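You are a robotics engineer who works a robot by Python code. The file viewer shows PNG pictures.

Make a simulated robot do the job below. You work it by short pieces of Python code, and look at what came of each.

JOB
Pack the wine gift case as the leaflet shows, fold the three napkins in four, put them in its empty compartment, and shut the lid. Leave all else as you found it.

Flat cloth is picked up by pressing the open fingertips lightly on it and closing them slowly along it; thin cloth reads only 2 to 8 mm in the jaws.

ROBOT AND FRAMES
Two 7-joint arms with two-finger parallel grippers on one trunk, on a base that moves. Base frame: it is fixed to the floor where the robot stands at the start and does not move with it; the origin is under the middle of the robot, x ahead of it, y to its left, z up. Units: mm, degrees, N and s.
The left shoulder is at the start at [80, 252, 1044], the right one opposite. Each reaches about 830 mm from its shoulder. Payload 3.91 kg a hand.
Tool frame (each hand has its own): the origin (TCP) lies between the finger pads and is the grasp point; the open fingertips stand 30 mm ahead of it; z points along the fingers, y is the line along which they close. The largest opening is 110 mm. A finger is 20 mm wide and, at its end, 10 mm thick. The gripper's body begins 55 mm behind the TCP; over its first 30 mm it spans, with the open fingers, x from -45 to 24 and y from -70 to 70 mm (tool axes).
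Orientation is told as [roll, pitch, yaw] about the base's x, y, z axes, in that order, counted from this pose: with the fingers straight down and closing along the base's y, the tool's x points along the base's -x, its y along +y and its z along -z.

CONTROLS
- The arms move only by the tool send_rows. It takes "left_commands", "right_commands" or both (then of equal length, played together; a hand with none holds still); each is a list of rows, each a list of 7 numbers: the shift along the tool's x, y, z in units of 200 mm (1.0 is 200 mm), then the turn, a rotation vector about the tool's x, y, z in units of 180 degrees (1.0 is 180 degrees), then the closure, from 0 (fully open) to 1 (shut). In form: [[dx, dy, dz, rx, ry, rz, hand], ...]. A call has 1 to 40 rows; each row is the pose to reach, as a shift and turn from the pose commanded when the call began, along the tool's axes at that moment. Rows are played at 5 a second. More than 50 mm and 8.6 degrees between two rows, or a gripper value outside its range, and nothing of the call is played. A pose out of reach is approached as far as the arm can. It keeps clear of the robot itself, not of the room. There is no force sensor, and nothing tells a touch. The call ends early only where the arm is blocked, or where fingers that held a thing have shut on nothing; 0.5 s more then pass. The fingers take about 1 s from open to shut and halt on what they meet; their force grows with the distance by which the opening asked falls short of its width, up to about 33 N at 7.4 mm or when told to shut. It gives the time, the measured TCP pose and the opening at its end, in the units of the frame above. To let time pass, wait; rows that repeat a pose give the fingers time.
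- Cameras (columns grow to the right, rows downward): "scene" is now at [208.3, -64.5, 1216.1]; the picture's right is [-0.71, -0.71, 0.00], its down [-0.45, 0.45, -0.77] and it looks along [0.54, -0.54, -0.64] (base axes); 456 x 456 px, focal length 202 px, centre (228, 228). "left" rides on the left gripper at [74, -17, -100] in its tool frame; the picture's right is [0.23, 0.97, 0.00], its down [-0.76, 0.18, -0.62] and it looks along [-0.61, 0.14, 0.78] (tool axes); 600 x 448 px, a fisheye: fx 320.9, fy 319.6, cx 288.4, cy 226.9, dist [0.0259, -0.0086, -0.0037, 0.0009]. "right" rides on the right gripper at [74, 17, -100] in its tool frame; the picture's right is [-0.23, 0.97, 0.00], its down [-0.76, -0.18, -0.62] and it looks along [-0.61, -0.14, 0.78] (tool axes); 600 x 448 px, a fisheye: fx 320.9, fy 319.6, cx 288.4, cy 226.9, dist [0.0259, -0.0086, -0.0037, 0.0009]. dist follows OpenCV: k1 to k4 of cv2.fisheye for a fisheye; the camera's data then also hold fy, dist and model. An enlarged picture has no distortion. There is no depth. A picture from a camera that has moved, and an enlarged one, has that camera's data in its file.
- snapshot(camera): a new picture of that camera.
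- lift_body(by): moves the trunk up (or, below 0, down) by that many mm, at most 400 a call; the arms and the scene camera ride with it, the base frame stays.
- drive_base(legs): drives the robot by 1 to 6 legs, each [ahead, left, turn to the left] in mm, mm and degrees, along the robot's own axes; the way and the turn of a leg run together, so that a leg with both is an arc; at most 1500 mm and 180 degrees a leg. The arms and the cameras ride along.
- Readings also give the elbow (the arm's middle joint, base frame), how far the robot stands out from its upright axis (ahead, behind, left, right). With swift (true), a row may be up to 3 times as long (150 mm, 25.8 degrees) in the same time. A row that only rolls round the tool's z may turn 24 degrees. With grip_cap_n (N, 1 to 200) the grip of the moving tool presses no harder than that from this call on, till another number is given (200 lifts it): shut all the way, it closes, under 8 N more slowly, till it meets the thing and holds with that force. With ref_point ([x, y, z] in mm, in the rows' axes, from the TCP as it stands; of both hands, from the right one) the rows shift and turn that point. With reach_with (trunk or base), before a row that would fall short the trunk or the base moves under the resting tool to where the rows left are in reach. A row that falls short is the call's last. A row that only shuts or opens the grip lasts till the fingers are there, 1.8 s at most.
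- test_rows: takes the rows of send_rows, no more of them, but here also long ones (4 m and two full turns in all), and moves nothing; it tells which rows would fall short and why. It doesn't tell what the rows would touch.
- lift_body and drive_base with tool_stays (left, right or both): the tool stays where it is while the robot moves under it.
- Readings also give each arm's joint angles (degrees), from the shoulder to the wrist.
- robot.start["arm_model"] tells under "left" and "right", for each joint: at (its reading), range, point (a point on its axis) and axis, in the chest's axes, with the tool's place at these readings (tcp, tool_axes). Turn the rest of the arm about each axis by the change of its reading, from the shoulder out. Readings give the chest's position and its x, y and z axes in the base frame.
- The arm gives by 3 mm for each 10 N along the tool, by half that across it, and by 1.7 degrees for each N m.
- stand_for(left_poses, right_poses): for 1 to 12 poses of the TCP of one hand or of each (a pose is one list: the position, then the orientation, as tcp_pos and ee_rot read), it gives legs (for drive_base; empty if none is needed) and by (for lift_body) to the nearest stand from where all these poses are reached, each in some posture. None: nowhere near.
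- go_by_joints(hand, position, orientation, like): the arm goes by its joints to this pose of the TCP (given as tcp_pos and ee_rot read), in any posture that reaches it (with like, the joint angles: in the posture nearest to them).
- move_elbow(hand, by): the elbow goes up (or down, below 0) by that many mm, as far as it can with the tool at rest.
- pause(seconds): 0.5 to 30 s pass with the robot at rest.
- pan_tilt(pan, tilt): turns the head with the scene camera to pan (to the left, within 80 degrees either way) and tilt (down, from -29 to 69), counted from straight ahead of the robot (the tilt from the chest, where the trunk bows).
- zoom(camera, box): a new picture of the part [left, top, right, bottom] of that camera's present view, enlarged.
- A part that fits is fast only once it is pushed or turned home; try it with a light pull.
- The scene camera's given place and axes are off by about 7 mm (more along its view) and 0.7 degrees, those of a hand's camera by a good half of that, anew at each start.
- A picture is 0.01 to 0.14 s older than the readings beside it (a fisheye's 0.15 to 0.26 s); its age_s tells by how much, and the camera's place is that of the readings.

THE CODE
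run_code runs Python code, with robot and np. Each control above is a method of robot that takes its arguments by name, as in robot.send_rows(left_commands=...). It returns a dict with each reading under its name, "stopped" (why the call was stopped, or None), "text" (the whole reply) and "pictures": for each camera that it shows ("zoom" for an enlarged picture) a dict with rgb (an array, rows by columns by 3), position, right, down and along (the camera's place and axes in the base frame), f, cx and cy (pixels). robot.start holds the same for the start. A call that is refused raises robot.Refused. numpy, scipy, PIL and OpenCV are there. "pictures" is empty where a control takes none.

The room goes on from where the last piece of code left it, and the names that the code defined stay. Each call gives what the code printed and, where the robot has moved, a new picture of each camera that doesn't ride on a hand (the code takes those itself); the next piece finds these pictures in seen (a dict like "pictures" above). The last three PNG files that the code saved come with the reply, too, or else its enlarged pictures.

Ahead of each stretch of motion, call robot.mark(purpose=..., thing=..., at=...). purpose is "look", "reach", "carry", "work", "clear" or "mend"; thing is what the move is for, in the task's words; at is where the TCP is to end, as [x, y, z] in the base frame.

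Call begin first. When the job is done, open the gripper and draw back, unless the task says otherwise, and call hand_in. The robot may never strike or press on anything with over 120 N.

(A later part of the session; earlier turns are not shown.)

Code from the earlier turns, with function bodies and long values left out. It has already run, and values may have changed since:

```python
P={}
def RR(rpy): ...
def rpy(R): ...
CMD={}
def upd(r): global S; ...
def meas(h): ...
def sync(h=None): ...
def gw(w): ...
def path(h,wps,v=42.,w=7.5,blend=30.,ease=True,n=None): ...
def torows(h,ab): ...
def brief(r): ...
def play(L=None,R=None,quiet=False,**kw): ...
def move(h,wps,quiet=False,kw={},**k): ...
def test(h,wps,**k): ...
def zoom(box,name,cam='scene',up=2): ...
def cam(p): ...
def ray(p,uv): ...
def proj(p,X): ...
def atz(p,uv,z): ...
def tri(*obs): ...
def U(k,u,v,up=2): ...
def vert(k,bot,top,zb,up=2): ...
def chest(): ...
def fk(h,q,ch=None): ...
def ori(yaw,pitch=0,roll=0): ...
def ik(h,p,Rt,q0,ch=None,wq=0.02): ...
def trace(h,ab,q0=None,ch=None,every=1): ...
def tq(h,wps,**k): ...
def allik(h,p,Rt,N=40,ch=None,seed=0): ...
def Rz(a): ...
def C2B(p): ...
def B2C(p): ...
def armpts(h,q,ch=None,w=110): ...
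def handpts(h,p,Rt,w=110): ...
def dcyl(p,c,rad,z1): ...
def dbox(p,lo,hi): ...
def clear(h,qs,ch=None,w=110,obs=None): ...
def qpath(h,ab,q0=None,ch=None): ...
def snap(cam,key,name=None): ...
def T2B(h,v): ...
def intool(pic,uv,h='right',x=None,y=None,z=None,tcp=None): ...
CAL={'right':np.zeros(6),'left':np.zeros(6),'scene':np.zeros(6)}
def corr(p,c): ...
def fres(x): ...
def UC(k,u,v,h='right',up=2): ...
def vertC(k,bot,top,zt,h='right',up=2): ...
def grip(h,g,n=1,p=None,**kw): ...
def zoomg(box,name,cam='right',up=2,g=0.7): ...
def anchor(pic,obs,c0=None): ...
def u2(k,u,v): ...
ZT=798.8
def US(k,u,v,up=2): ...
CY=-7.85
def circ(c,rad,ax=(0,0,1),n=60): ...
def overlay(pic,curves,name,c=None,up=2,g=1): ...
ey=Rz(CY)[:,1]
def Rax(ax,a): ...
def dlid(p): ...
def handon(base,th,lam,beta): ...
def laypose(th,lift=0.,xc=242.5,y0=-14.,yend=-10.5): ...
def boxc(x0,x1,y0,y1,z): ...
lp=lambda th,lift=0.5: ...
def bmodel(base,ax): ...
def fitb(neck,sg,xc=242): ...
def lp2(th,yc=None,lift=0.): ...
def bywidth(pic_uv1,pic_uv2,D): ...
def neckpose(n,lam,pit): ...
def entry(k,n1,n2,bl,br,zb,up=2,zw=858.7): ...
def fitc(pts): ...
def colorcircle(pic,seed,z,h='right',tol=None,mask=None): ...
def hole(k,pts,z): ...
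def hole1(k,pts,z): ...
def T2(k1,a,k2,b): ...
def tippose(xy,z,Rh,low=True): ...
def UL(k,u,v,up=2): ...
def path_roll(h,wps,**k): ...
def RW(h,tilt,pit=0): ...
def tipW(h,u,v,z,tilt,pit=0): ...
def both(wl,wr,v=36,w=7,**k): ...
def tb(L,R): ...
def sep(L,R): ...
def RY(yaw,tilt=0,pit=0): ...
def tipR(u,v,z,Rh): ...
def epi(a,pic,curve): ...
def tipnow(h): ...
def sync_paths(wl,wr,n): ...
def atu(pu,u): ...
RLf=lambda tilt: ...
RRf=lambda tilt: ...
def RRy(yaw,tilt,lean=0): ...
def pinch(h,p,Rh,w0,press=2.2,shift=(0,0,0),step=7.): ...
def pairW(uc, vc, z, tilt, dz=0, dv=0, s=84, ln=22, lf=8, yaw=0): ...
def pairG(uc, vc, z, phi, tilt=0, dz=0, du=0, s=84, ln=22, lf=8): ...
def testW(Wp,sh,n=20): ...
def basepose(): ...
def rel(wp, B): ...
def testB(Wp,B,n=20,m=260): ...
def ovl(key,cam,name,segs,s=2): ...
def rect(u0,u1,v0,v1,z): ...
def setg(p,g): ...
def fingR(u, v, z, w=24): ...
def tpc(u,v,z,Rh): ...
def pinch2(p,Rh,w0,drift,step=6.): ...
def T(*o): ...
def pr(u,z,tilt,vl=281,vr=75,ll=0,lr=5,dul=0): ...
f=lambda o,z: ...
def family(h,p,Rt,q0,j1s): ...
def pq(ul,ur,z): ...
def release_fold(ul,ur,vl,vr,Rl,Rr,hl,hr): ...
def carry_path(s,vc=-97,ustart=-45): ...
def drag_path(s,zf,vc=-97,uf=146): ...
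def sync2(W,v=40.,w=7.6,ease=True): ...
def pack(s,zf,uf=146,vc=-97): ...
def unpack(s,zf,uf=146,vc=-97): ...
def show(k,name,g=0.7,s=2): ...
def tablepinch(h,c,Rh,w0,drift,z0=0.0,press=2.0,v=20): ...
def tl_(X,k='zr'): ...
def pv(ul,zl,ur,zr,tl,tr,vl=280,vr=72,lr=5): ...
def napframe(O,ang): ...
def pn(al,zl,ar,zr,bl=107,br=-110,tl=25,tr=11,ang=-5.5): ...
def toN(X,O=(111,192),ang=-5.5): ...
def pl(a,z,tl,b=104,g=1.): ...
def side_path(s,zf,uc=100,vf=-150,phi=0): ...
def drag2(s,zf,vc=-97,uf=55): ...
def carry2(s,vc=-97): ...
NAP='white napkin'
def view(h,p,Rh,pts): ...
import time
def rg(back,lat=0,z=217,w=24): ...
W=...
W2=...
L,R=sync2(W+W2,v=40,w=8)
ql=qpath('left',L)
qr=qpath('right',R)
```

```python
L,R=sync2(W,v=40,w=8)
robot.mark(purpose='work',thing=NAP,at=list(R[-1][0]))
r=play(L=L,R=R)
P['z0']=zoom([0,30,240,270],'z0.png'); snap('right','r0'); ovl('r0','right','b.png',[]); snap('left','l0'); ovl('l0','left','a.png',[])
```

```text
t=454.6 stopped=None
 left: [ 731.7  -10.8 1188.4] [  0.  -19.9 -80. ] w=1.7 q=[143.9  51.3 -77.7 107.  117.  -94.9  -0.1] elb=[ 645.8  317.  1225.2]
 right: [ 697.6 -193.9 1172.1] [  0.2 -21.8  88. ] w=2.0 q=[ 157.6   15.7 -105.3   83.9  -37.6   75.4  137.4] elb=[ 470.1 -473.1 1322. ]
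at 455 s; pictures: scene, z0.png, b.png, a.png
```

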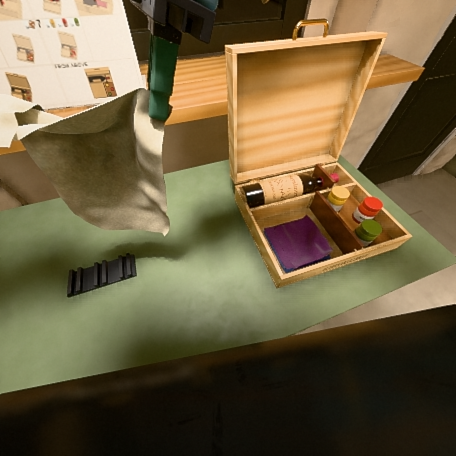

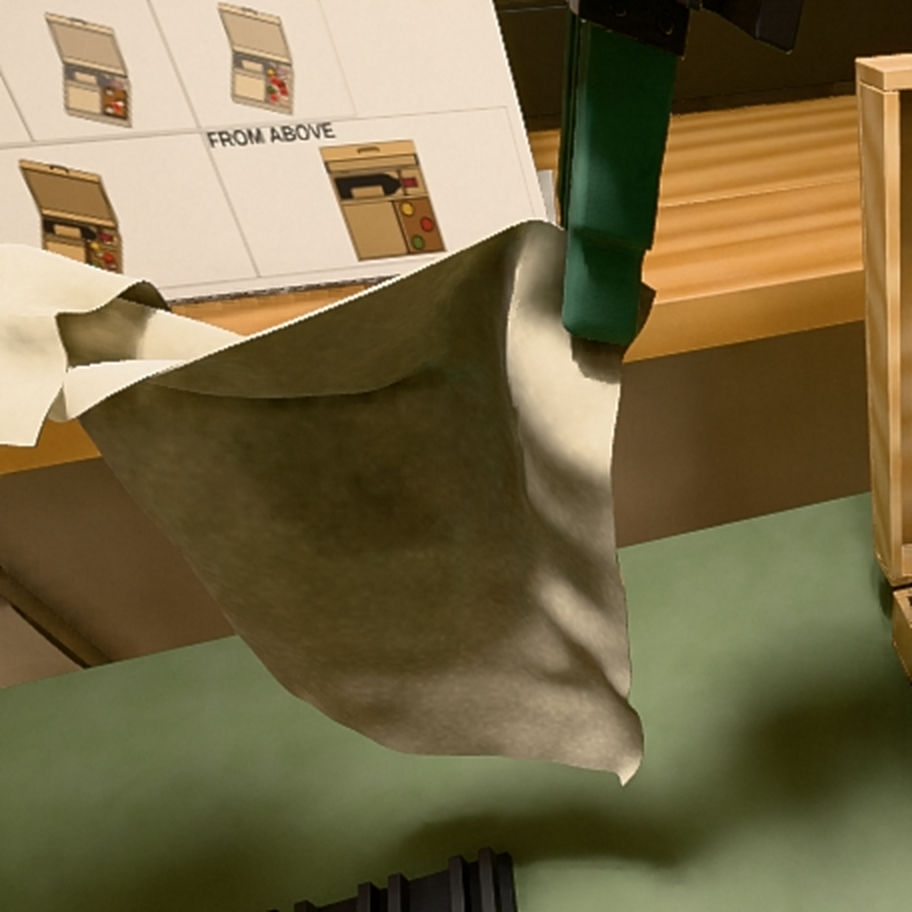

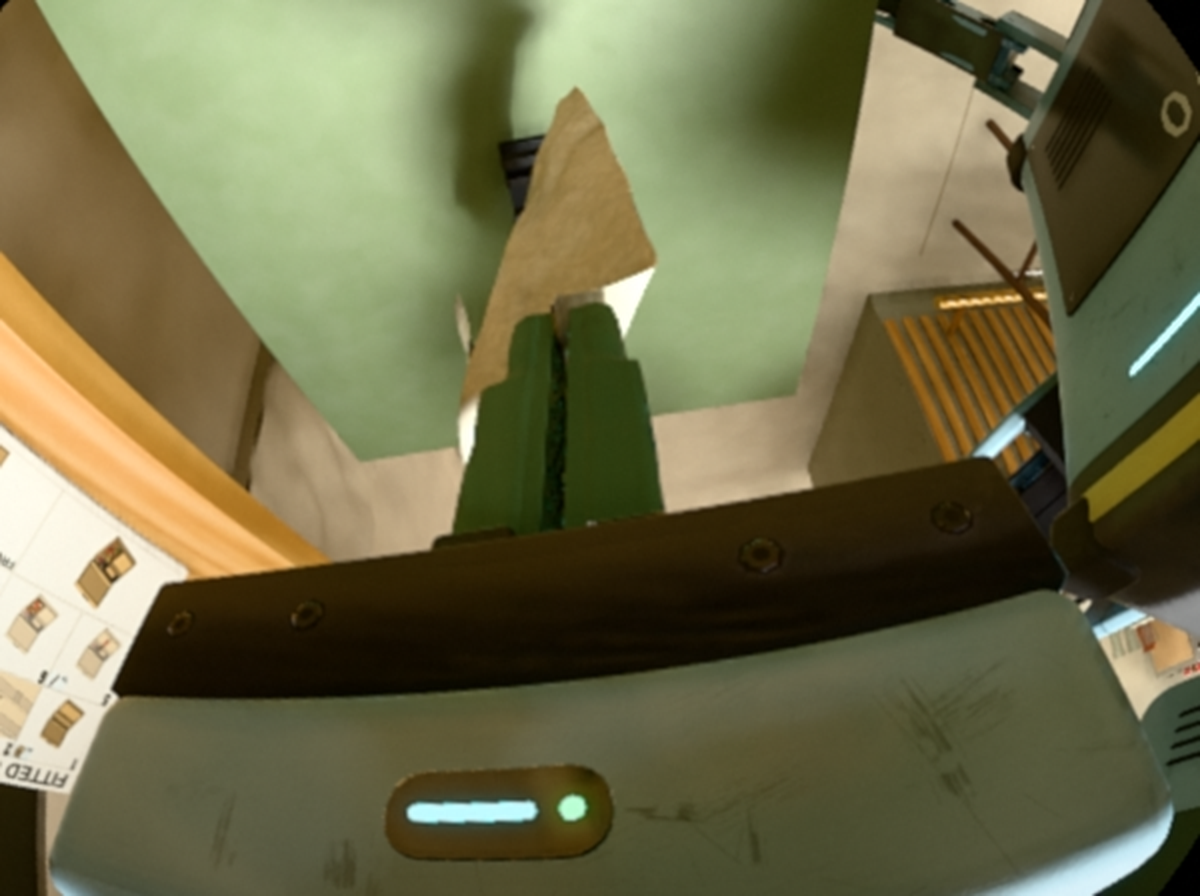

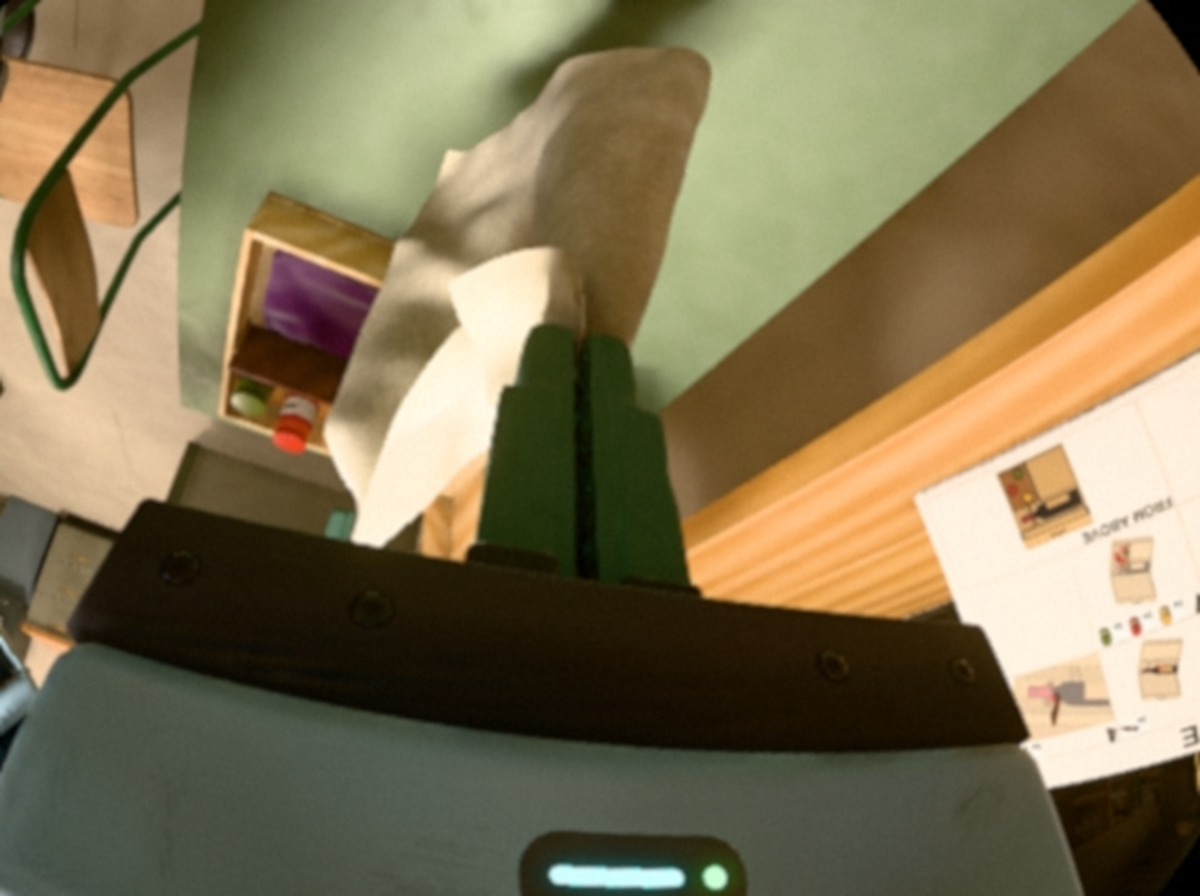

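```python
pL0,RL0=CMD['left']['p'],CMD['left']['R']
pre=[(pL0+ey*2,RL0,gw(11)),(pL0+ey*6,RL0,gw(22))]
preR=[(CMD['right']['p'],CMD['right']['R'],1.)]*2
W2=[((*tipR(166,350,352,ori(CY-82,-32)),gw(24)),(*tipR(153,158,360,ori(CY+97,-18)),1.)),
    ((*tipR(162,352,285,ori(CY-88,-56)),gw(24)),(*tipR(150,165,374,ori(CY+98,-11)),1.)),
    ((*tipR(158,325,195,ori(CY-90,-78)),gw(24)),(*tipR(150,170,380,ori(CY+98,-8)),1.))]
sv=dict(CMD['left']); CMD['left']=dict(zip('pRg',pre[-1])); L,R=sync2(W2,v=40,w=8); CMD['left']=sv
L=pre+L; R=preR+R; t=tb(L,R); print(len(L),t)
robot.mark(purpose='reach',thing=NAP,at=list(L[-1][0]))
if 'every row' in t: r=play(L=L,R=R)
time.sleep(3.5)
P['z0']=zoom([40,50,240,270],'z0.png'); snap('right','r0'); ovl('r0','right','b.png',[]); snap('left','l0'); ovl('l0','left','a.png',[])
```

```text
12 every row is in reach
t=458.0 stopped=None
 left: [727.7   8.6 999.3] [  1.  -78.1 -98.7] w=24.6 q=[ 95.2  78.7 -79.4 117.6 162.1 -41.6 -89.7] elb=[ 556.   426.1 1088.9]
 right: [ 694.7 -176.7 1208.6] [ 0.2 -8.  90.2] w=2.0 q=[ 160.     5.9 -101.1   72.8  -43.2   91.3  139.2] elb=[ 480.  -416.  1339.1]
at 463 s; pictures: scene, z0.png, b.png, a.png
```

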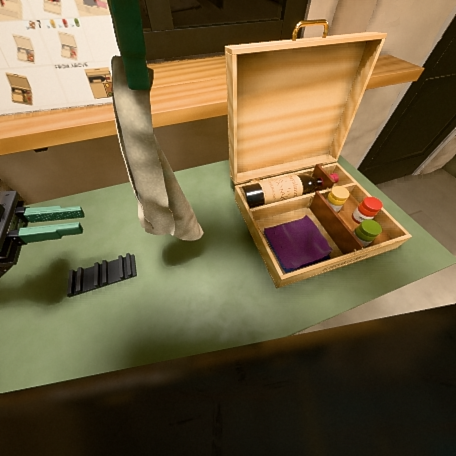

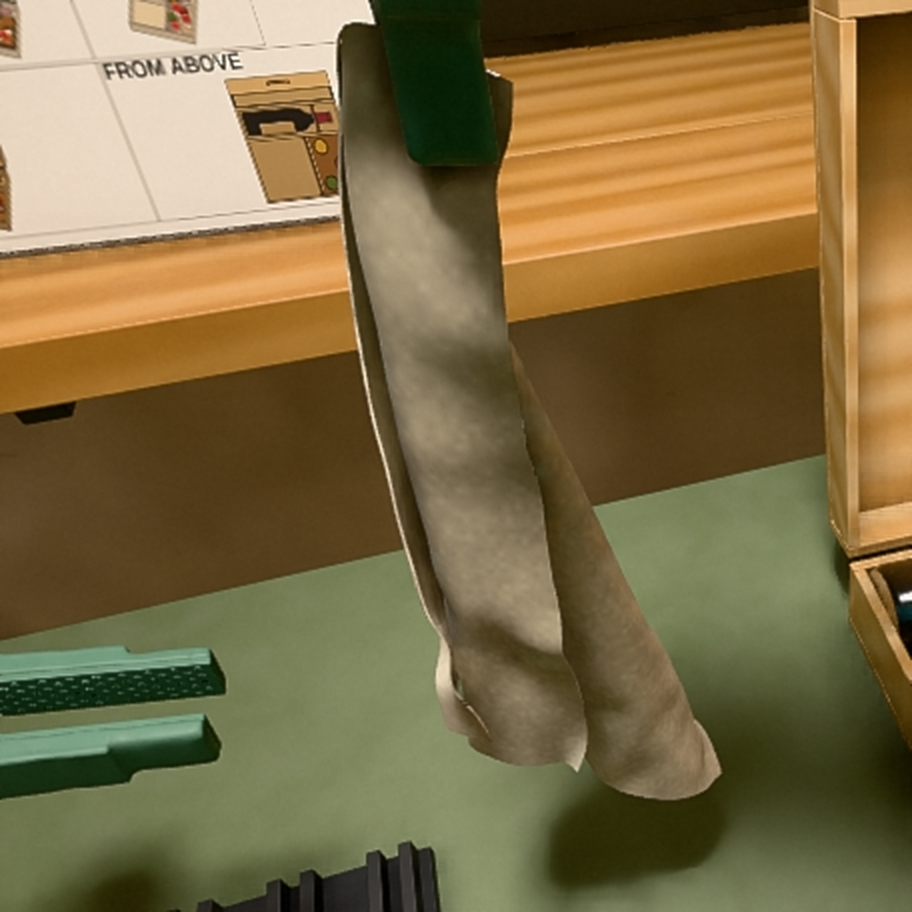

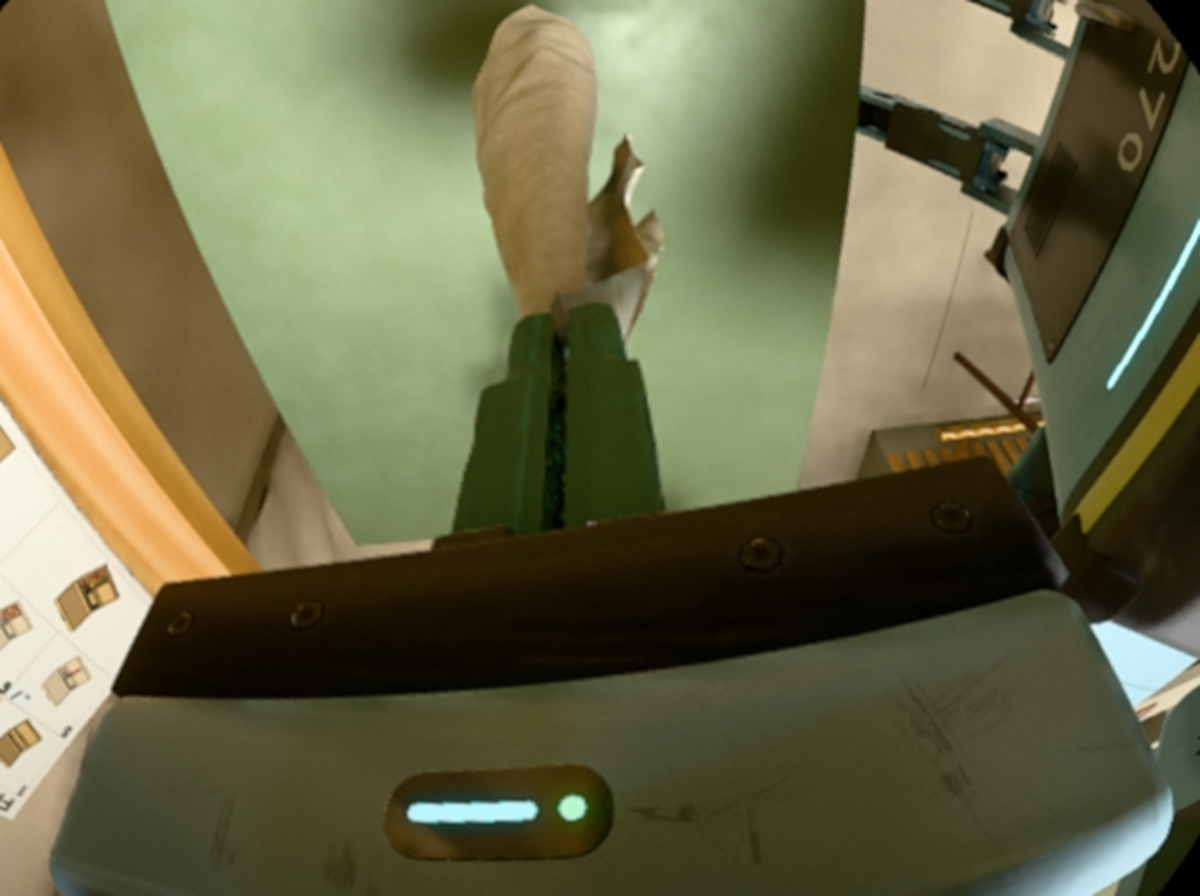

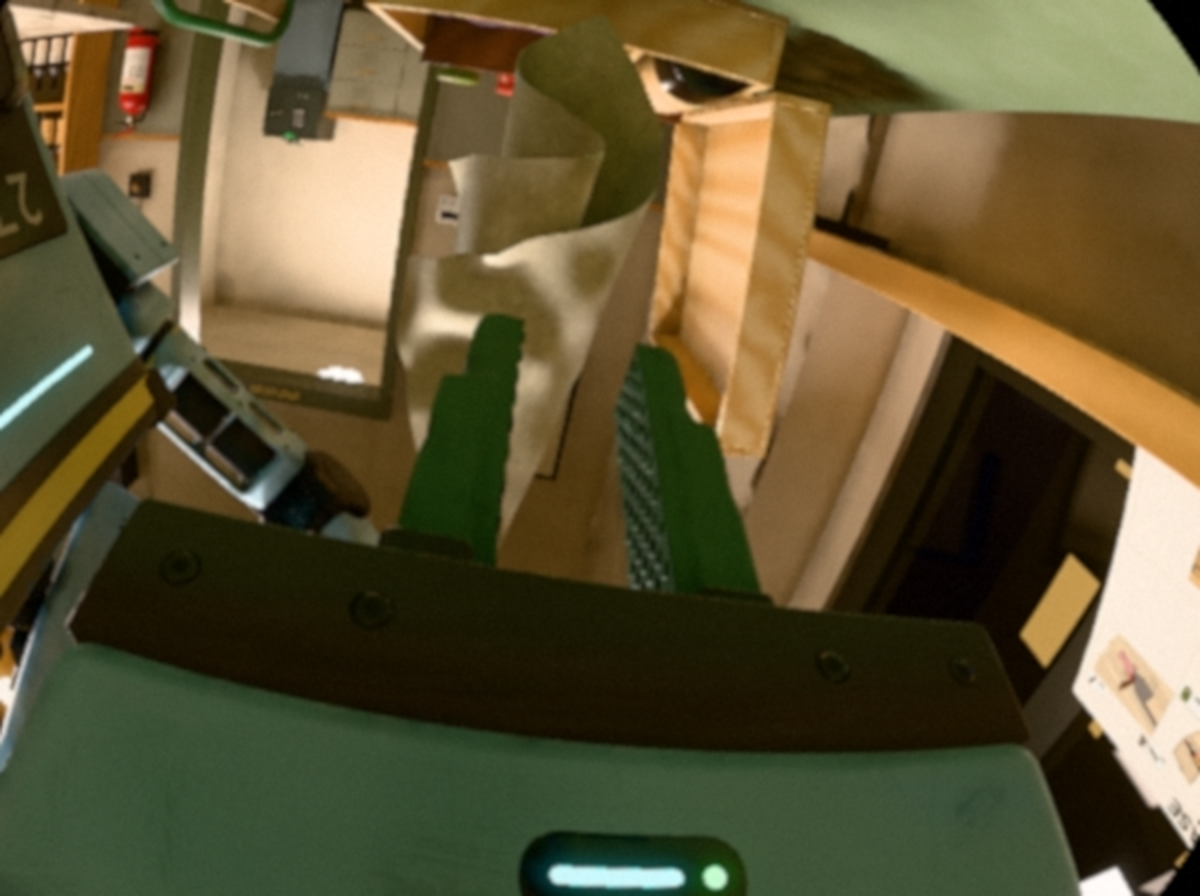

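```python
P['z1']=zoom([120,180,190,250],'z1.png'); P['zr']=zoomg([270,45,370,165],'zr.png',cam='right',g=0.8); P['zl']=zoomg([170,50,330,250],'zl.png',cam='left',g=0.7)
print(T(US('z0',488,737),UL('l0',407,258),UC('r0',655,212)))
print(T(US('z0',578,771),UL('l0',448,160),UC('r0',626,135)))
```

```text
(array([104.4, 222.4, 197.8]), array([4.4, 6.2, 2.4]))
(array([110.9, 195.2, 156.3]), array([1.5, 6.6, 5.6]))
at 466 s; pictures: z1.png, zr.png, zl.png
```

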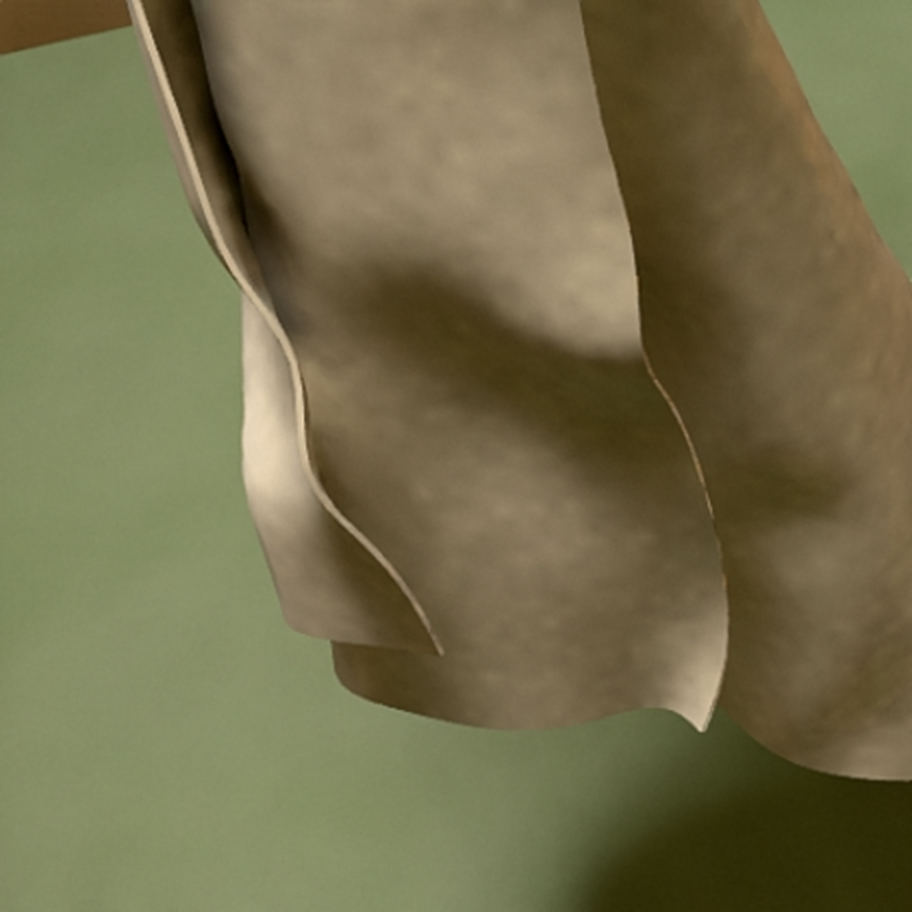

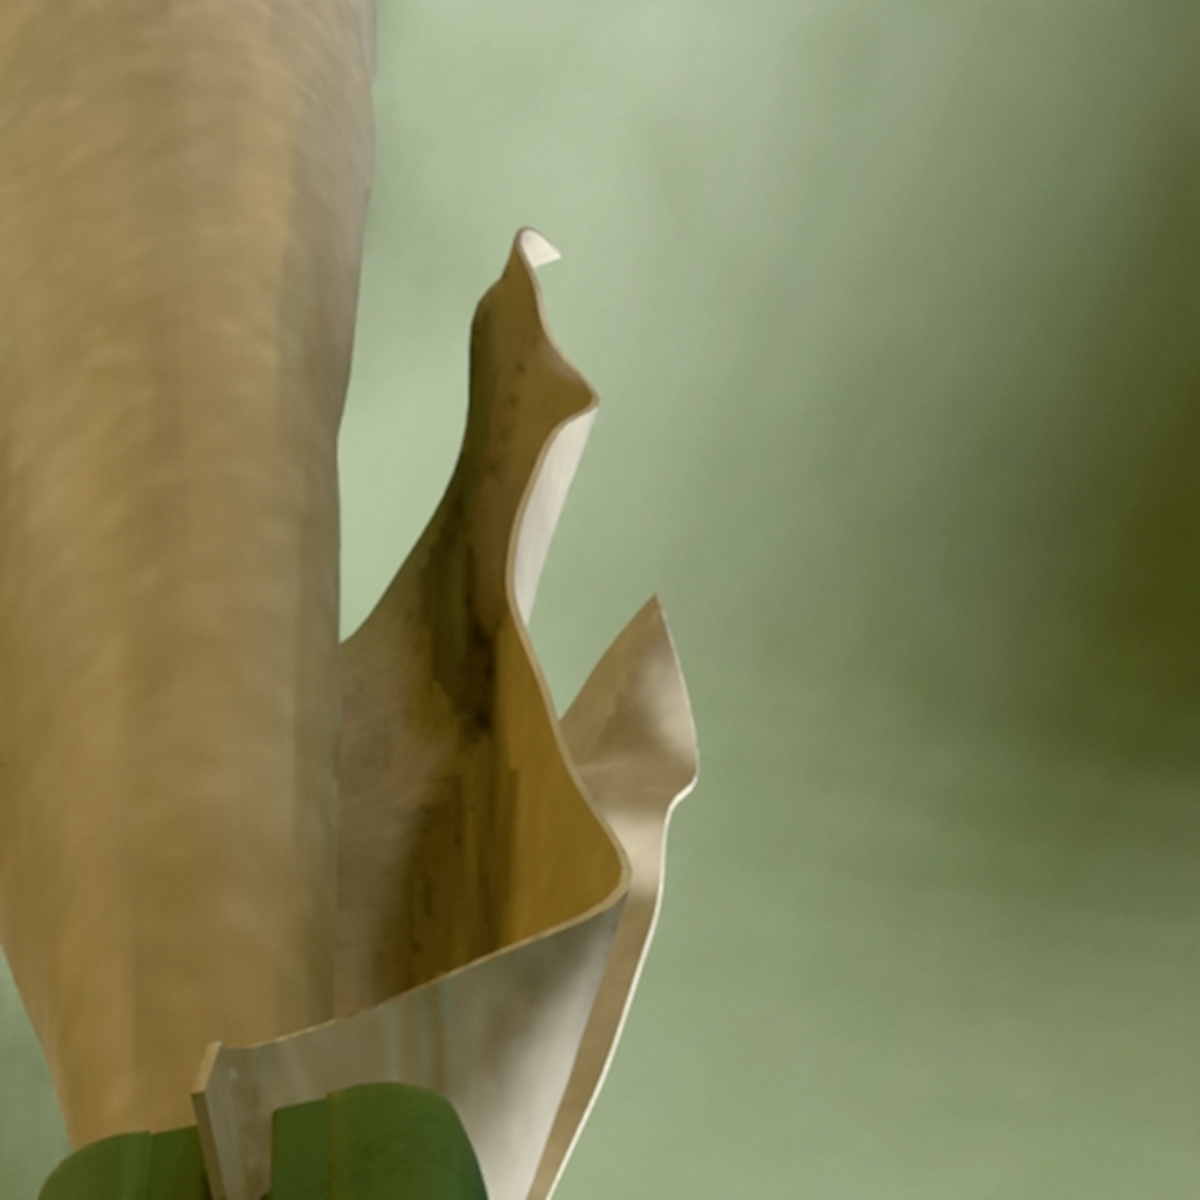

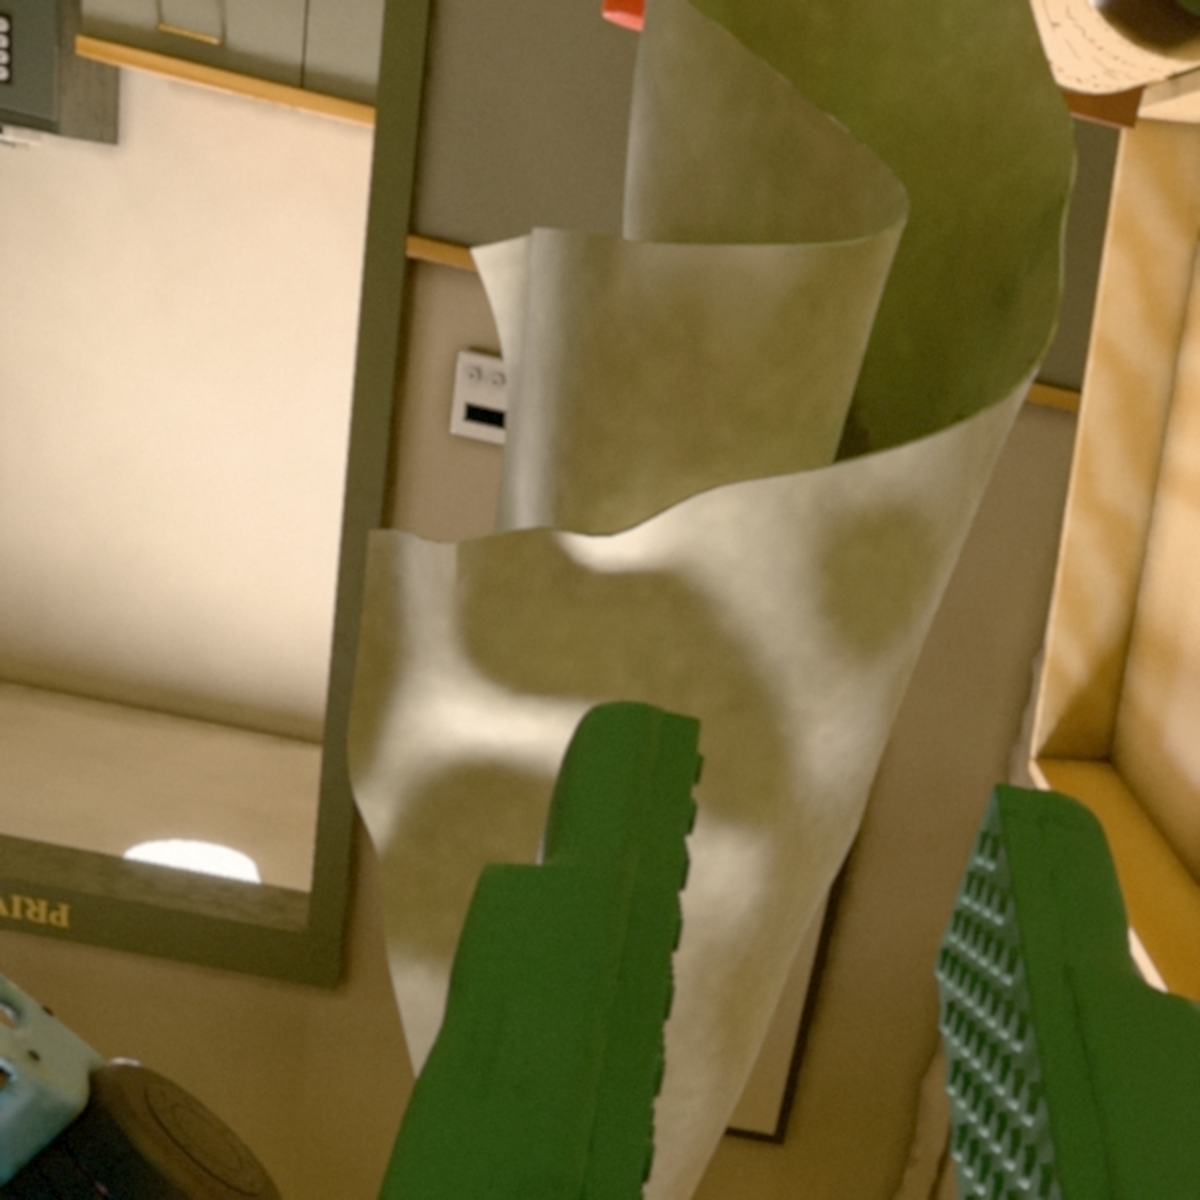

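```python
print('corner',T(US('z1',441,654),UL('zl',369,531),UC('zr',656,595)),T(US('z1',441,654),UL('zl',369,531)),T(UL('zl',369,531),UC('zr',656,595)))
cl=[(369,531),(410,533),(450,542),(550,528),(605,536),(720,487),(830,463)]; pl_=corr(P['zl'],CAL['left'])
for px in ((385,647),(330,641),(292,628)):
    X,e,uv=epi(US('z1',*px),pl_,cl); print('low',px,B2C(X).round(1),round(e,1),uv.round())
for px in ((630,628),(600,665),(562,720)):
    X,e,uv=epi(UC('zr',*px),pl_,cl); print('low r',px,B2C(X).round(1),round(e,1),uv.round())
cl2=[(369,531),(358,640),(348,740),(355,800),(378,855),(390,970),(413,1075)]
for px in ((410,595),(375,550),(320,490),(298,400),(280,325)):
    X,e,uv=epi(US('z1',*px),pl_,cl2); print('edge',px,B2C(X).round(1),round(e,1),uv.round())
```

```text
corner (array([101.3, 214.5, 196.7]), array([2. , 4.5, 3.5])) (array([ 98.3, 212.4, 198.3]), array([2.5, 2.5])) (array([100.8, 217.4, 194.8]), array([3.6, 3.6]))
low (385, 647) [107.8 220.1 194.4] 0.0 [442. 540.]
low (330, 641) [112.8 227.1 192.1] 0.1 [471. 539.]
low (292, 628) [118.8 232.3 189.2] 0.1 [512. 533.]
low r (630, 628) [107.4 220.1 194.4] 0.0 [438. 539.]
low r (600, 665) [110.8 224.9 193.1] 0.0 [458. 541.]
low r (562, 720) [115.1 232.7 190.5] 0.1 [483. 537.]
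edge (410, 595) [ 95.8 211.2 217.7] 0.2 [355. 669.]
edge (375, 550) [ 96.  212.4 226.6] 0.0 [349. 728.]
edge (320, 490) [ 98.2 215.2 236.2] 0.1 [354. 795.]
edge (298, 400) [102.6 213.8 246.5] 0.3 [378. 860.]
edge (280, 325) [104.2 212.2 256.2] 0.2 [384. 912.]
at 466 s; pictures: none, as the robot has not moved
```

```python
off=np.array([96.5,211.5])-np.array([150,170])
def plan(ru,rv,ryaw,psi,lp=-76,rz=380,back=55):
    rot=ryaw-98; c_,s_=np.cos(np.radians(rot)),np.sin(np.radians(rot)); E=np.array([ru,rv])+np.array([[c_,-s_],[s_,c_]])@off
    dv=np.array([np.cos(np.radians(psi)),np.sin(np.radians(psi))]); z=rz-165
    Rl=ori(CY+psi,lp); a=E-dv*back; b=E+dv*13
    wl=[(*tipR(a[0],a[1],z+back*0.2,Rl),gw(28))]; wr=[(*tipR(ru,rv,rz,ori(CY+ryaw,-8)),1.)]
    L,R=both(wl,wr,v=36,w=8); L2=L+[(*tipR(b[0],b[1],z,Rl),gw(28))]; R2=R+[R[-1]]
    ql=qpath('left',L2); qr=qpath('right',R2)
    print((ru,rv,ryaw,psi),'mis',45+rot-psi,'E',E.round(),len(L),tb(L2,R2)[:150]); print('   L',np.round(ql[-2]),np.round(ql[-1]),'elb',B2C(fk('left',ql[-2])[2][3]).round(),' R',np.round(qr[-1]),B2C(fk('right',qr[-1])[2][3]).round())
    return L,R
for a in ((255,115,60,-15),(255,115,50,-20),(275,130,50,-25),(275,130,40,-30),(270,100,40,-25),(270,100,30,-40)): plan(*a)
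```

```text
ik err 6 9
ik err 7 19
ik err 8 30
ik err 9 9
(255, 115, 60, -15) mis 22 E [238. 181.] 11 left hand would fall short: row 6, 7, 8, 9, 10, 11, 12 (row 6: joint 4 at its end (1 is at the shoulder); short by 10.0 mm and 5.0 degrees; another po
   L [  40.  -10.  -37.  142.  150.   84. -169.] [  46.   -9.  -30.  129.  155.   77. -166.] elb [-125.  355.    8.]  R [ 157.    1. -112.   50.  -45.   93.  158.] [-11. -75. 521.]
ik err 7 7
ik err 8 17
ik err 9 29
ik err 10 4
(255, 115, 50, -20) mis 17 E [250. 183.] 11 left hand would fall short: row 7, 8, 9, 10, 11 (row 7: joint 4 at its end (1 is at the shoulder); short by 13.0 mm and 6.0 degrees; another posture o
   L [  42.   -6.  -31.  142.  161.   83. -171.] [  46.   -9.  -26.  129.  164.   74. -172.] elb [-110.  374.    8.]  R [ 158.    1. -114.   52.  -44.   92.  168.] [-15. -74. 527.]
ik err 8 18
ik err 9 33
ik err 10 41
ik err 11 43
(275, 130, 50, -25) mis 22 E [270. 198.] 10 every row is in reach
   L [ 152.   31. -147.  141.  164.   75.  -43.] [ 151.   25. -147.  127.  164.   65.  -36.] elb [ 73. 560. 465.]  R [ 155.   -6. -114.   39.  -44.   95.  164.] [ -2. -38. 509.]
ik err 8 8
ik err 9 21
ik err 10 28
ik err 11 28
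(275, 130, 40, -30) mis 17 E [282. 197.] 10 left hand would fall short: row 8, 9, 10, 11 (row 8: joint 3, 5 at its end (1 is at the shoulder); short by 7.0 mm and 3.0 degrees; another posture of
   L [ 154.   34. -147.  139.  164.   66.  -44.] [ 153.   25. -147.  124.  164.   58.  -36.] elb [ 64. 575. 470.]  R [ 159.   -7. -123.   41.  -36.   92.  172.] [-12. -32. 521.]
ik err 7 3
ik err 8 24
ik err 9 41
ik err 10 14
ik err 11 18
(270, 100, 40, -25) mis 12 E [277. 167.] 10 every row is in reach
   L [  44.   -7.  -28.  137.  164.   79. -172.] [  49.  -11.  -25.  123.  164.   70. -172.] elb [-97. 369.  13.]  R [ 160.   -1. -123.   48.  -37.   90.  172.] [-19. -63. 532.]
ik err 10 8
ik err 11 7
(270, 100, 30, -40) mis 17 E [288. 165.] 10 left hand would fall short: row 10, 11 (row 10: joint 3, 5 at its end (1 is at the shoulder); short by 7.0 mm and 3.0 degrees; another posture of the 
   L [ 158.   31. -147.  133.  164.   53.  -41.] [ 155.   20. -147.  120.  164.   49.  -32.] elb [ 58. 561. 490.]  R [ 168.   -9. -147.   49.  -13.   85.  172.] [-42. -24. 556.]
at 466 s; pictures: scene
```

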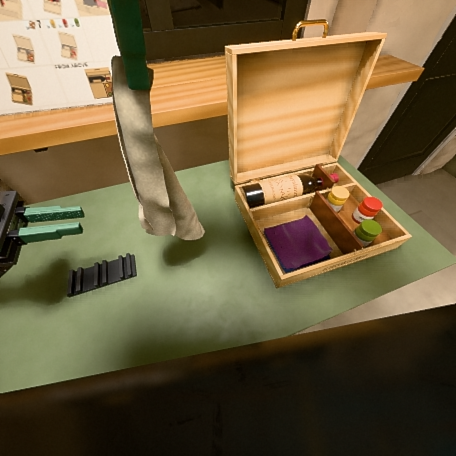

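```python
def plan(ru,rv,ryaw,psi,lp=-74,rz=375,back=50,mid=(170,285,190,-55,-48)):
    rot=ryaw-98; c_,s_=np.cos(np.radians(rot)),np.sin(np.radians(rot)); E=np.array([ru,rv])+np.array([[c_,-s_],[s_,c_]])@off
    dv=np.array([np.cos(np.radians(psi)),np.sin(np.radians(psi))]); z=rz-165
    Rl=ori(CY+psi,lp); a=E-dv*back; b=E+dv*13
    wl=[(*tipR(*mid[:3],ori(CY+mid[3],mid[4])),gw(26)),(*tipR(a[0],a[1],z+back*0.25,Rl),gw(28))]; wr=[(*tipR(ru,rv,rz,ori(CY+ryaw,-8)),1.)]
    L,R=both(wl,wr,v=36,w=8); L2=L+[(*tipR(b[0],b[1],z,Rl),gw(28))]; R2=R+[R[-1]]
    ql=qpath('left',L2); qr=qpath('right',R2)
    print((ru,rv,ryaw,psi),'mis',45+rot-psi,'E',E.round(),len(L),tb(L2,R2)[:150]); print('   L',np.round(ql[-2]),np.round(ql[-1]),'elb',[round(B2C(fk('left',q)[2][3])[2]) for q in ql],'j5',np.round(ql)[:,4],'j4',np.round(ql)[:,3],' R',np.round(qr[-1]),B2C(fk('right',qr[-1])[2][3]).round())
    return L,R
for a in ((262,115,52,-20),(275,125,50,-25),(270,105,48,-25)): plan(*a)
```

```text
(262, 115, 52, -20) mis 19 E [255. 182.] 13 left hand would fall short: row 10 (row 10: joint 4 at its end (1 is at the shoulder); short by 17.0 mm and 8.0 degrees; another posture of the arm re
   L [103.  35. -85. 140.   5. -94.  84.] [104.  34. -85. 128.   5. -83.  83.] elb [294, 301, 308, 314, 317, 321, 320, 310, 296, 279, 264, 255, 251, 250] j5 [157. 145. 125. 101.  82.  72.  61.  46.  34.  24.  14.   8.   5.   5.] j4 [120. 125. 129. 133. 136. 138. 140. 143. 144. 144. 143. 141. 140. 128.]  R [ 157.   -0. -114.   50.  -44.   92.  165.] [-10. -70. 521.]
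(275, 125, 50, -25) mis 22 E [270. 193.] 13 every row is in reach
   L [103.  43. -83. 140.   7. -81.  81.] [103.  39. -83. 127.   7. -73.  80.] elb [294, 301, 308, 313, 317, 321, 323, 314, 301, 287, 271, 261, 255, 252] j5 [157. 146. 127. 104.  85.  74.  66.  51.  38.  27.  17.  10.   7.   7.] j4 [120. 124. 129. 132. 136. 138. 139. 141. 142. 143. 142. 141. 140. 127.]  R [ 155.   -4. -114.   42.  -44.   94.  164.] [ -3. -46. 510.]
(270, 105, 48, -25) mis 20 E [267. 173.] 13 every row is in reach
   L [103.  39. -84. 138.   7. -84.  81.] [103.  35. -84. 125.   7. -75.  80.] elb [294, 301, 308, 313, 317, 320, 323, 313, 300, 285, 269, 259, 254, 251] j5 [157. 146. 127. 104.  85.  74.  66.  51.  38.  26.  16.  10.   7.   7.] j4 [120. 124. 129. 132. 136. 138. 139. 141. 142. 142. 141. 139. 138. 125.]  R [ 157.   -0. -115.   48.  -44.   92.  167.] [ -9. -70. 519.]
at 466 s; pictures: scene
```

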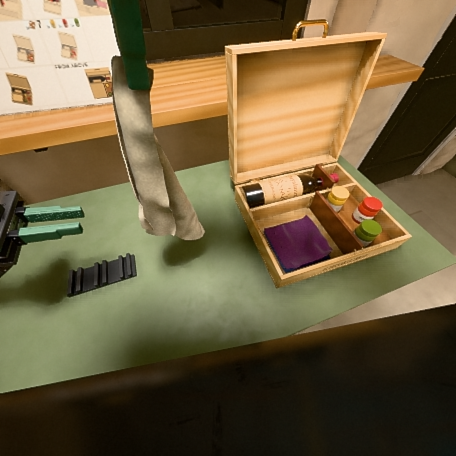

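```python
L,R=plan(270,108,48,-25,mid=(180,282,190,-55,-48),back=52)
clear('right',qpath('right',R)); clear('left',qpath('left',L))
robot.mark(purpose='reach',thing=NAP,at=list(L[-1][0]))
if 'every row' in tb(L,R): r=play(L=L,R=R)
time.sleep(3.5)
P['z1']=zoom([100,90,240,230],'z1.png'); P['zr']=zoomg([250,45,390,185],'zr.png',cam='right',g=0.8); P['zl']=zoomg([190,50,390,250],'zl.png',cam='left',g=0.7)
```

```text
(270, 108, 48, -25) mis 20 E [267. 176.] 13 every row is in reach
   L [104.  40. -84. 139.   7. -84.  82.] [104.  36. -84. 126.   7. -74.  81.] elb [294, 300, 308, 314, 318, 322, 325, 315, 302, 287, 272, 261, 256, 253] j5 [157. 146. 127. 105.  86.  75.  66.  51.  38.  26.  16.  10.   7.   7.] j4 [120. 124. 128. 131. 134. 136. 137. 140. 141. 142. 141. 140. 139. 126.]  R [ 157.   -1. -115.   47.  -44.   92.  167.] [ -8. -67. 518.]
{'lid': (66, 'finger', 12), 'case': (308, 'upper', 12), 'table': (254, 'upper', 12)}
{'lid': (184, 'finger', 12), 'case': (211, 'finger', 12), 'table': (117, 'cam', 0)}
t=469.3 stopped=None
 left: [ 743.  -139.2 1031.1] [ -1.5 -73.9 -31.1] w=27.7 q=[110.3  39.9 -90.5 139.2   8.2 -83.4  87.5] elb=[ 694.9  249.8 1083.1]
 right: [ 801.6 -252.8 1202.8] [ 0.  -8.  40.2] w=2.0 q=[ 156.3   -0.5 -114.2   47.5  -44.8   92.4  167.2] elb=[ 505.8 -387.1 1315.9]
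at 473 s; pictures: scene, z1.png, zr.png, zl.png
```

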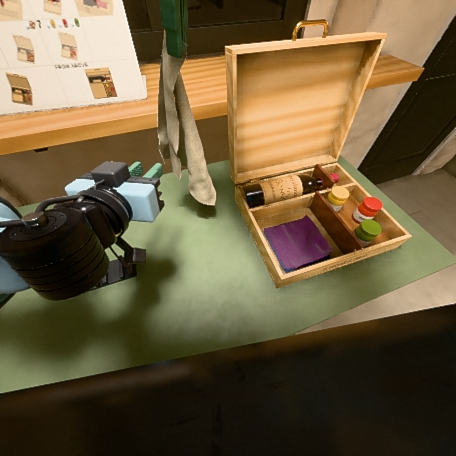

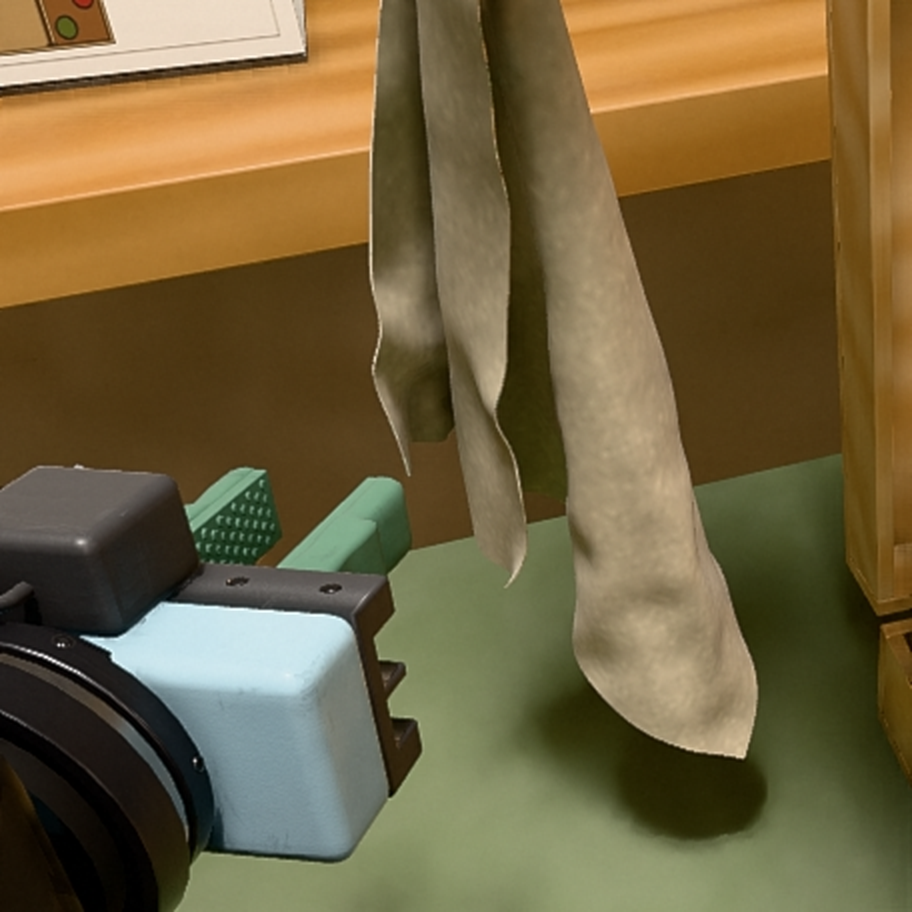

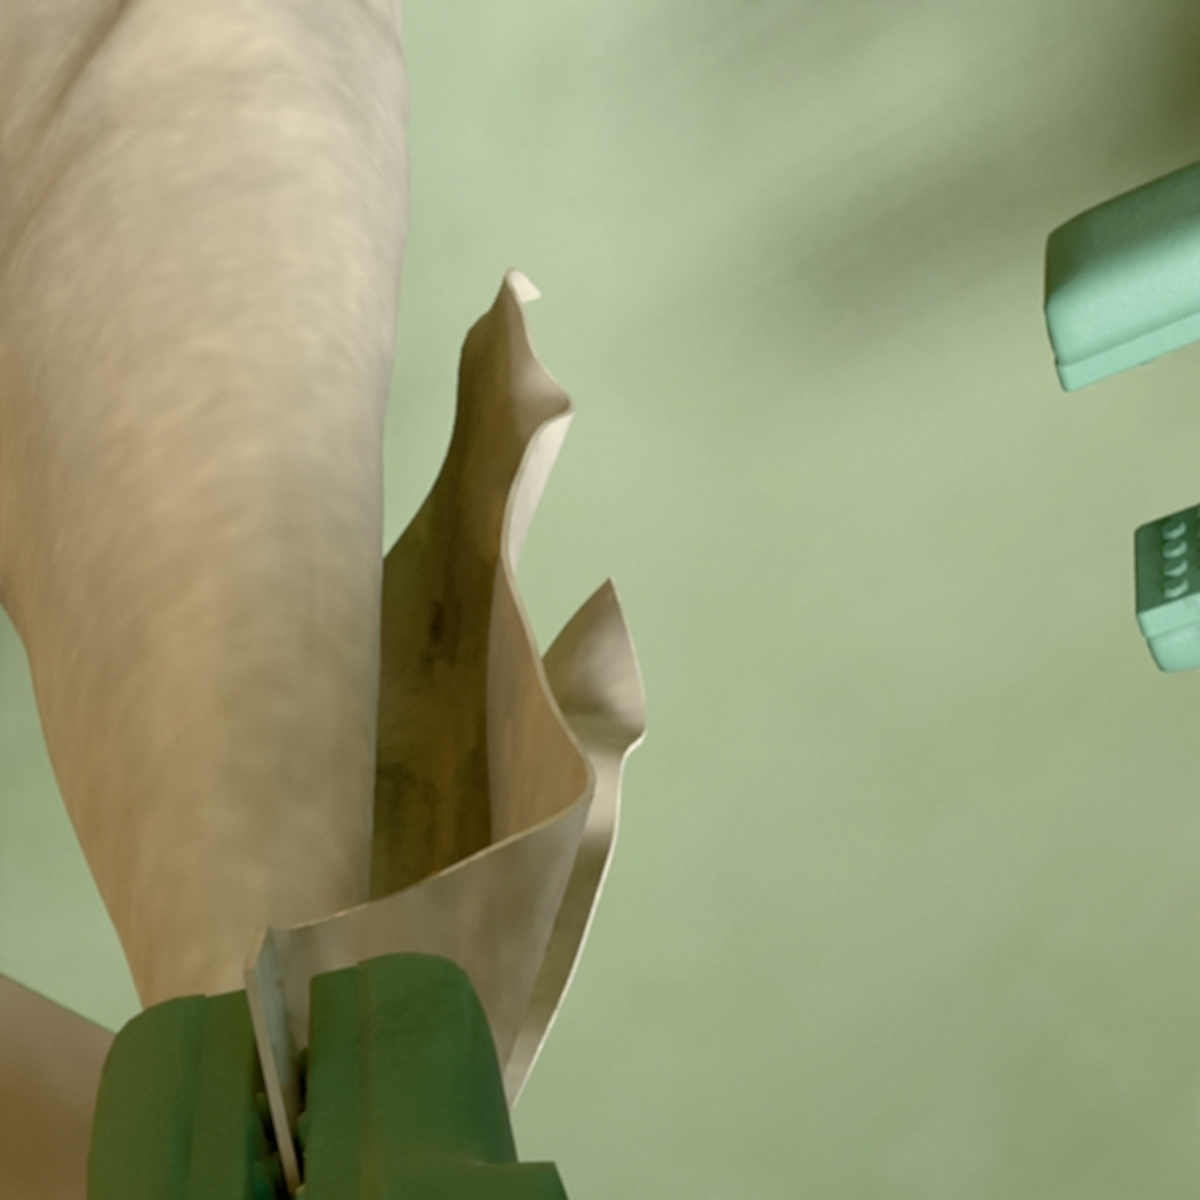

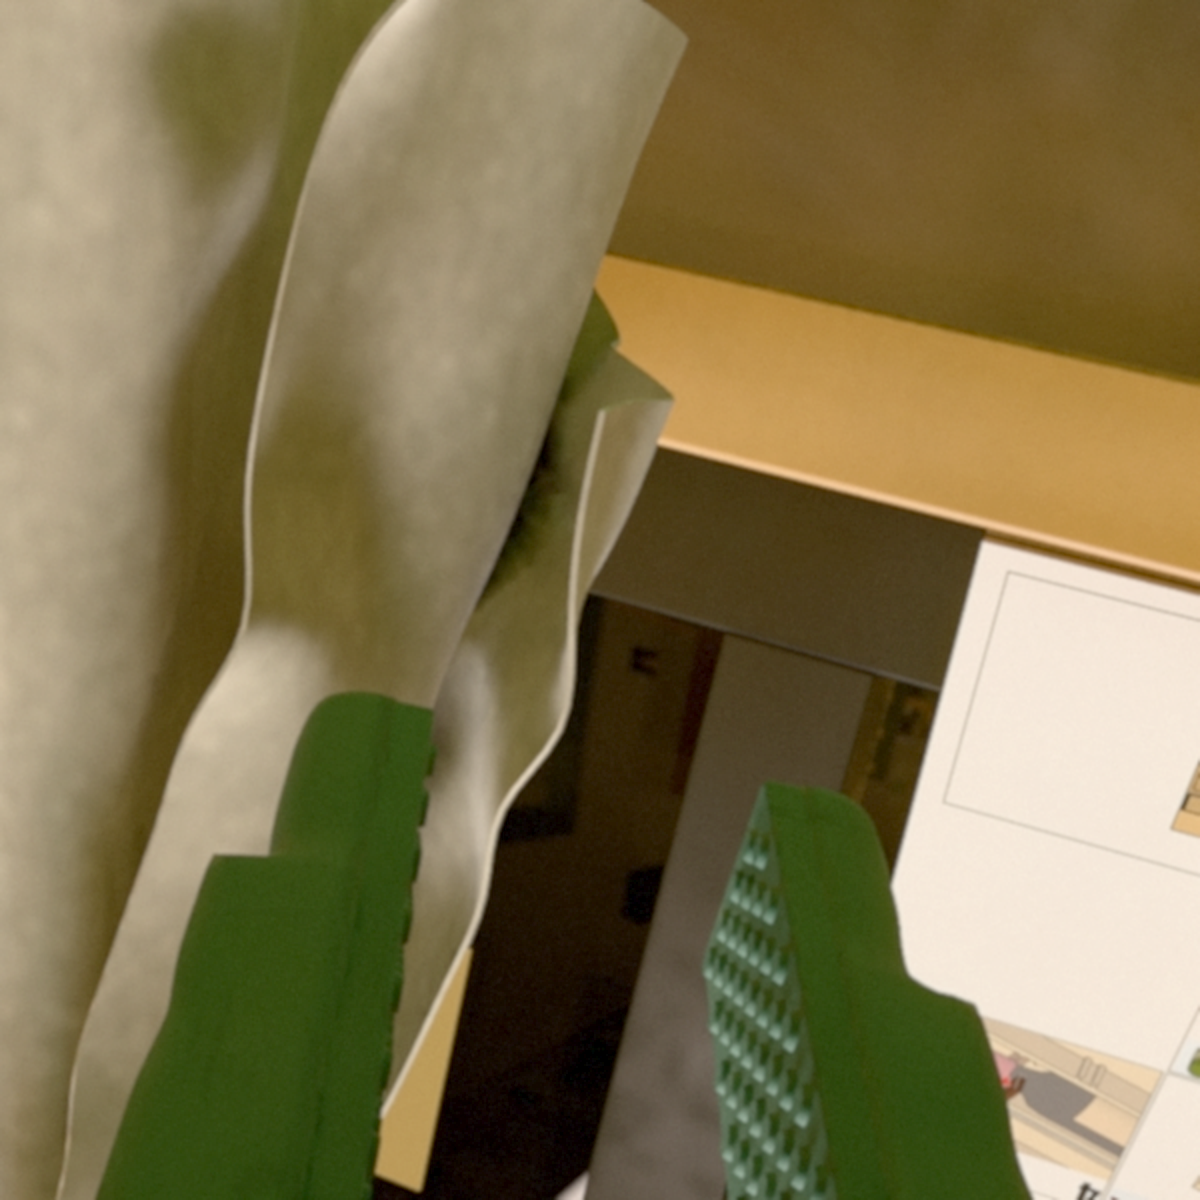

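```python
X,e=tri(UL('zl',600,411),UC('zr',610,577),US('z1',409,474)); print(tl_(X,'zl'),e.round(1),B2C(X).round(1))
X,e=tri(UL('zl',600,411),UC('zr',610,577)); print(tl_(X,'zl'),e.round(1))
X,e=tri(UL('zl',600,411),US('z1',409,474)); print(tl_(X,'zl'),e.round(1))
ce=[(610,577),(628,625),(642,690),(646,735),(626,752),(620,820)]
for px in ((580,520),(572,620),(565,720)):
    X,e,uv=epi(UL('zl',*px),corr(P['zr'],CAL['right']),ce); print(px,tl_(X,'zl'),round(e,1),uv.round())
for px in ((600,411),(580,520),(572,620)):
    pc_,uv=UL('zl',*px); o=np.array(pc_['position']); X=atz(pc_,uv,ZT+210); dirv=P['zl']['tcp'][1].T@(X-o); o_=P['zl']['tcp'][1].T@(o-P['zl']['tcp'][0])
    print(px,[(o_+dirv*(zz_-o_[2])/dirv[2]).round(1) for zz_ in (76,82,88)])
print(T(UL('zl',674,400),UC('zr',545,660)))
```

```text
[ 14.8   3.1 104. ] [4.  0.9 3.2] [281.8 172.7 189.2]
[ 15.2   1.6 104.7] [2.4 2.4]
[ 15.    2.5 102.7] [3.6 3.6]
(580, 520) [  4.4  -0.3 100.5] 0.0 [612. 583.]
(572, 620) [-6.8  1.2 97. ] 0.2 [630. 633.]
(565, 720) [-18.8   3.   94.3] 0.1 [642. 692.]
(600, 411) [array([24.8, -2.6, 76. ]), array([23. , -2.1, 82. ]), array([21.2, -1.7, 88. ])]
(580, 520) [array([13.3, -2.1, 76. ]), array([11.2, -1.7, 82. ]), array([ 9. , -1.2, 88. ])]
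(572, 620) [array([ 2.2, -0.5, 76. ]), array([-0.3, -0.1, 82. ]), array([-2.9,  0.4, 88. ])]
(array([297.6, 173.6, 185.1]), array([1.5, 1.5]))
at 473 s; pictures: none, as the robot has not moved
```

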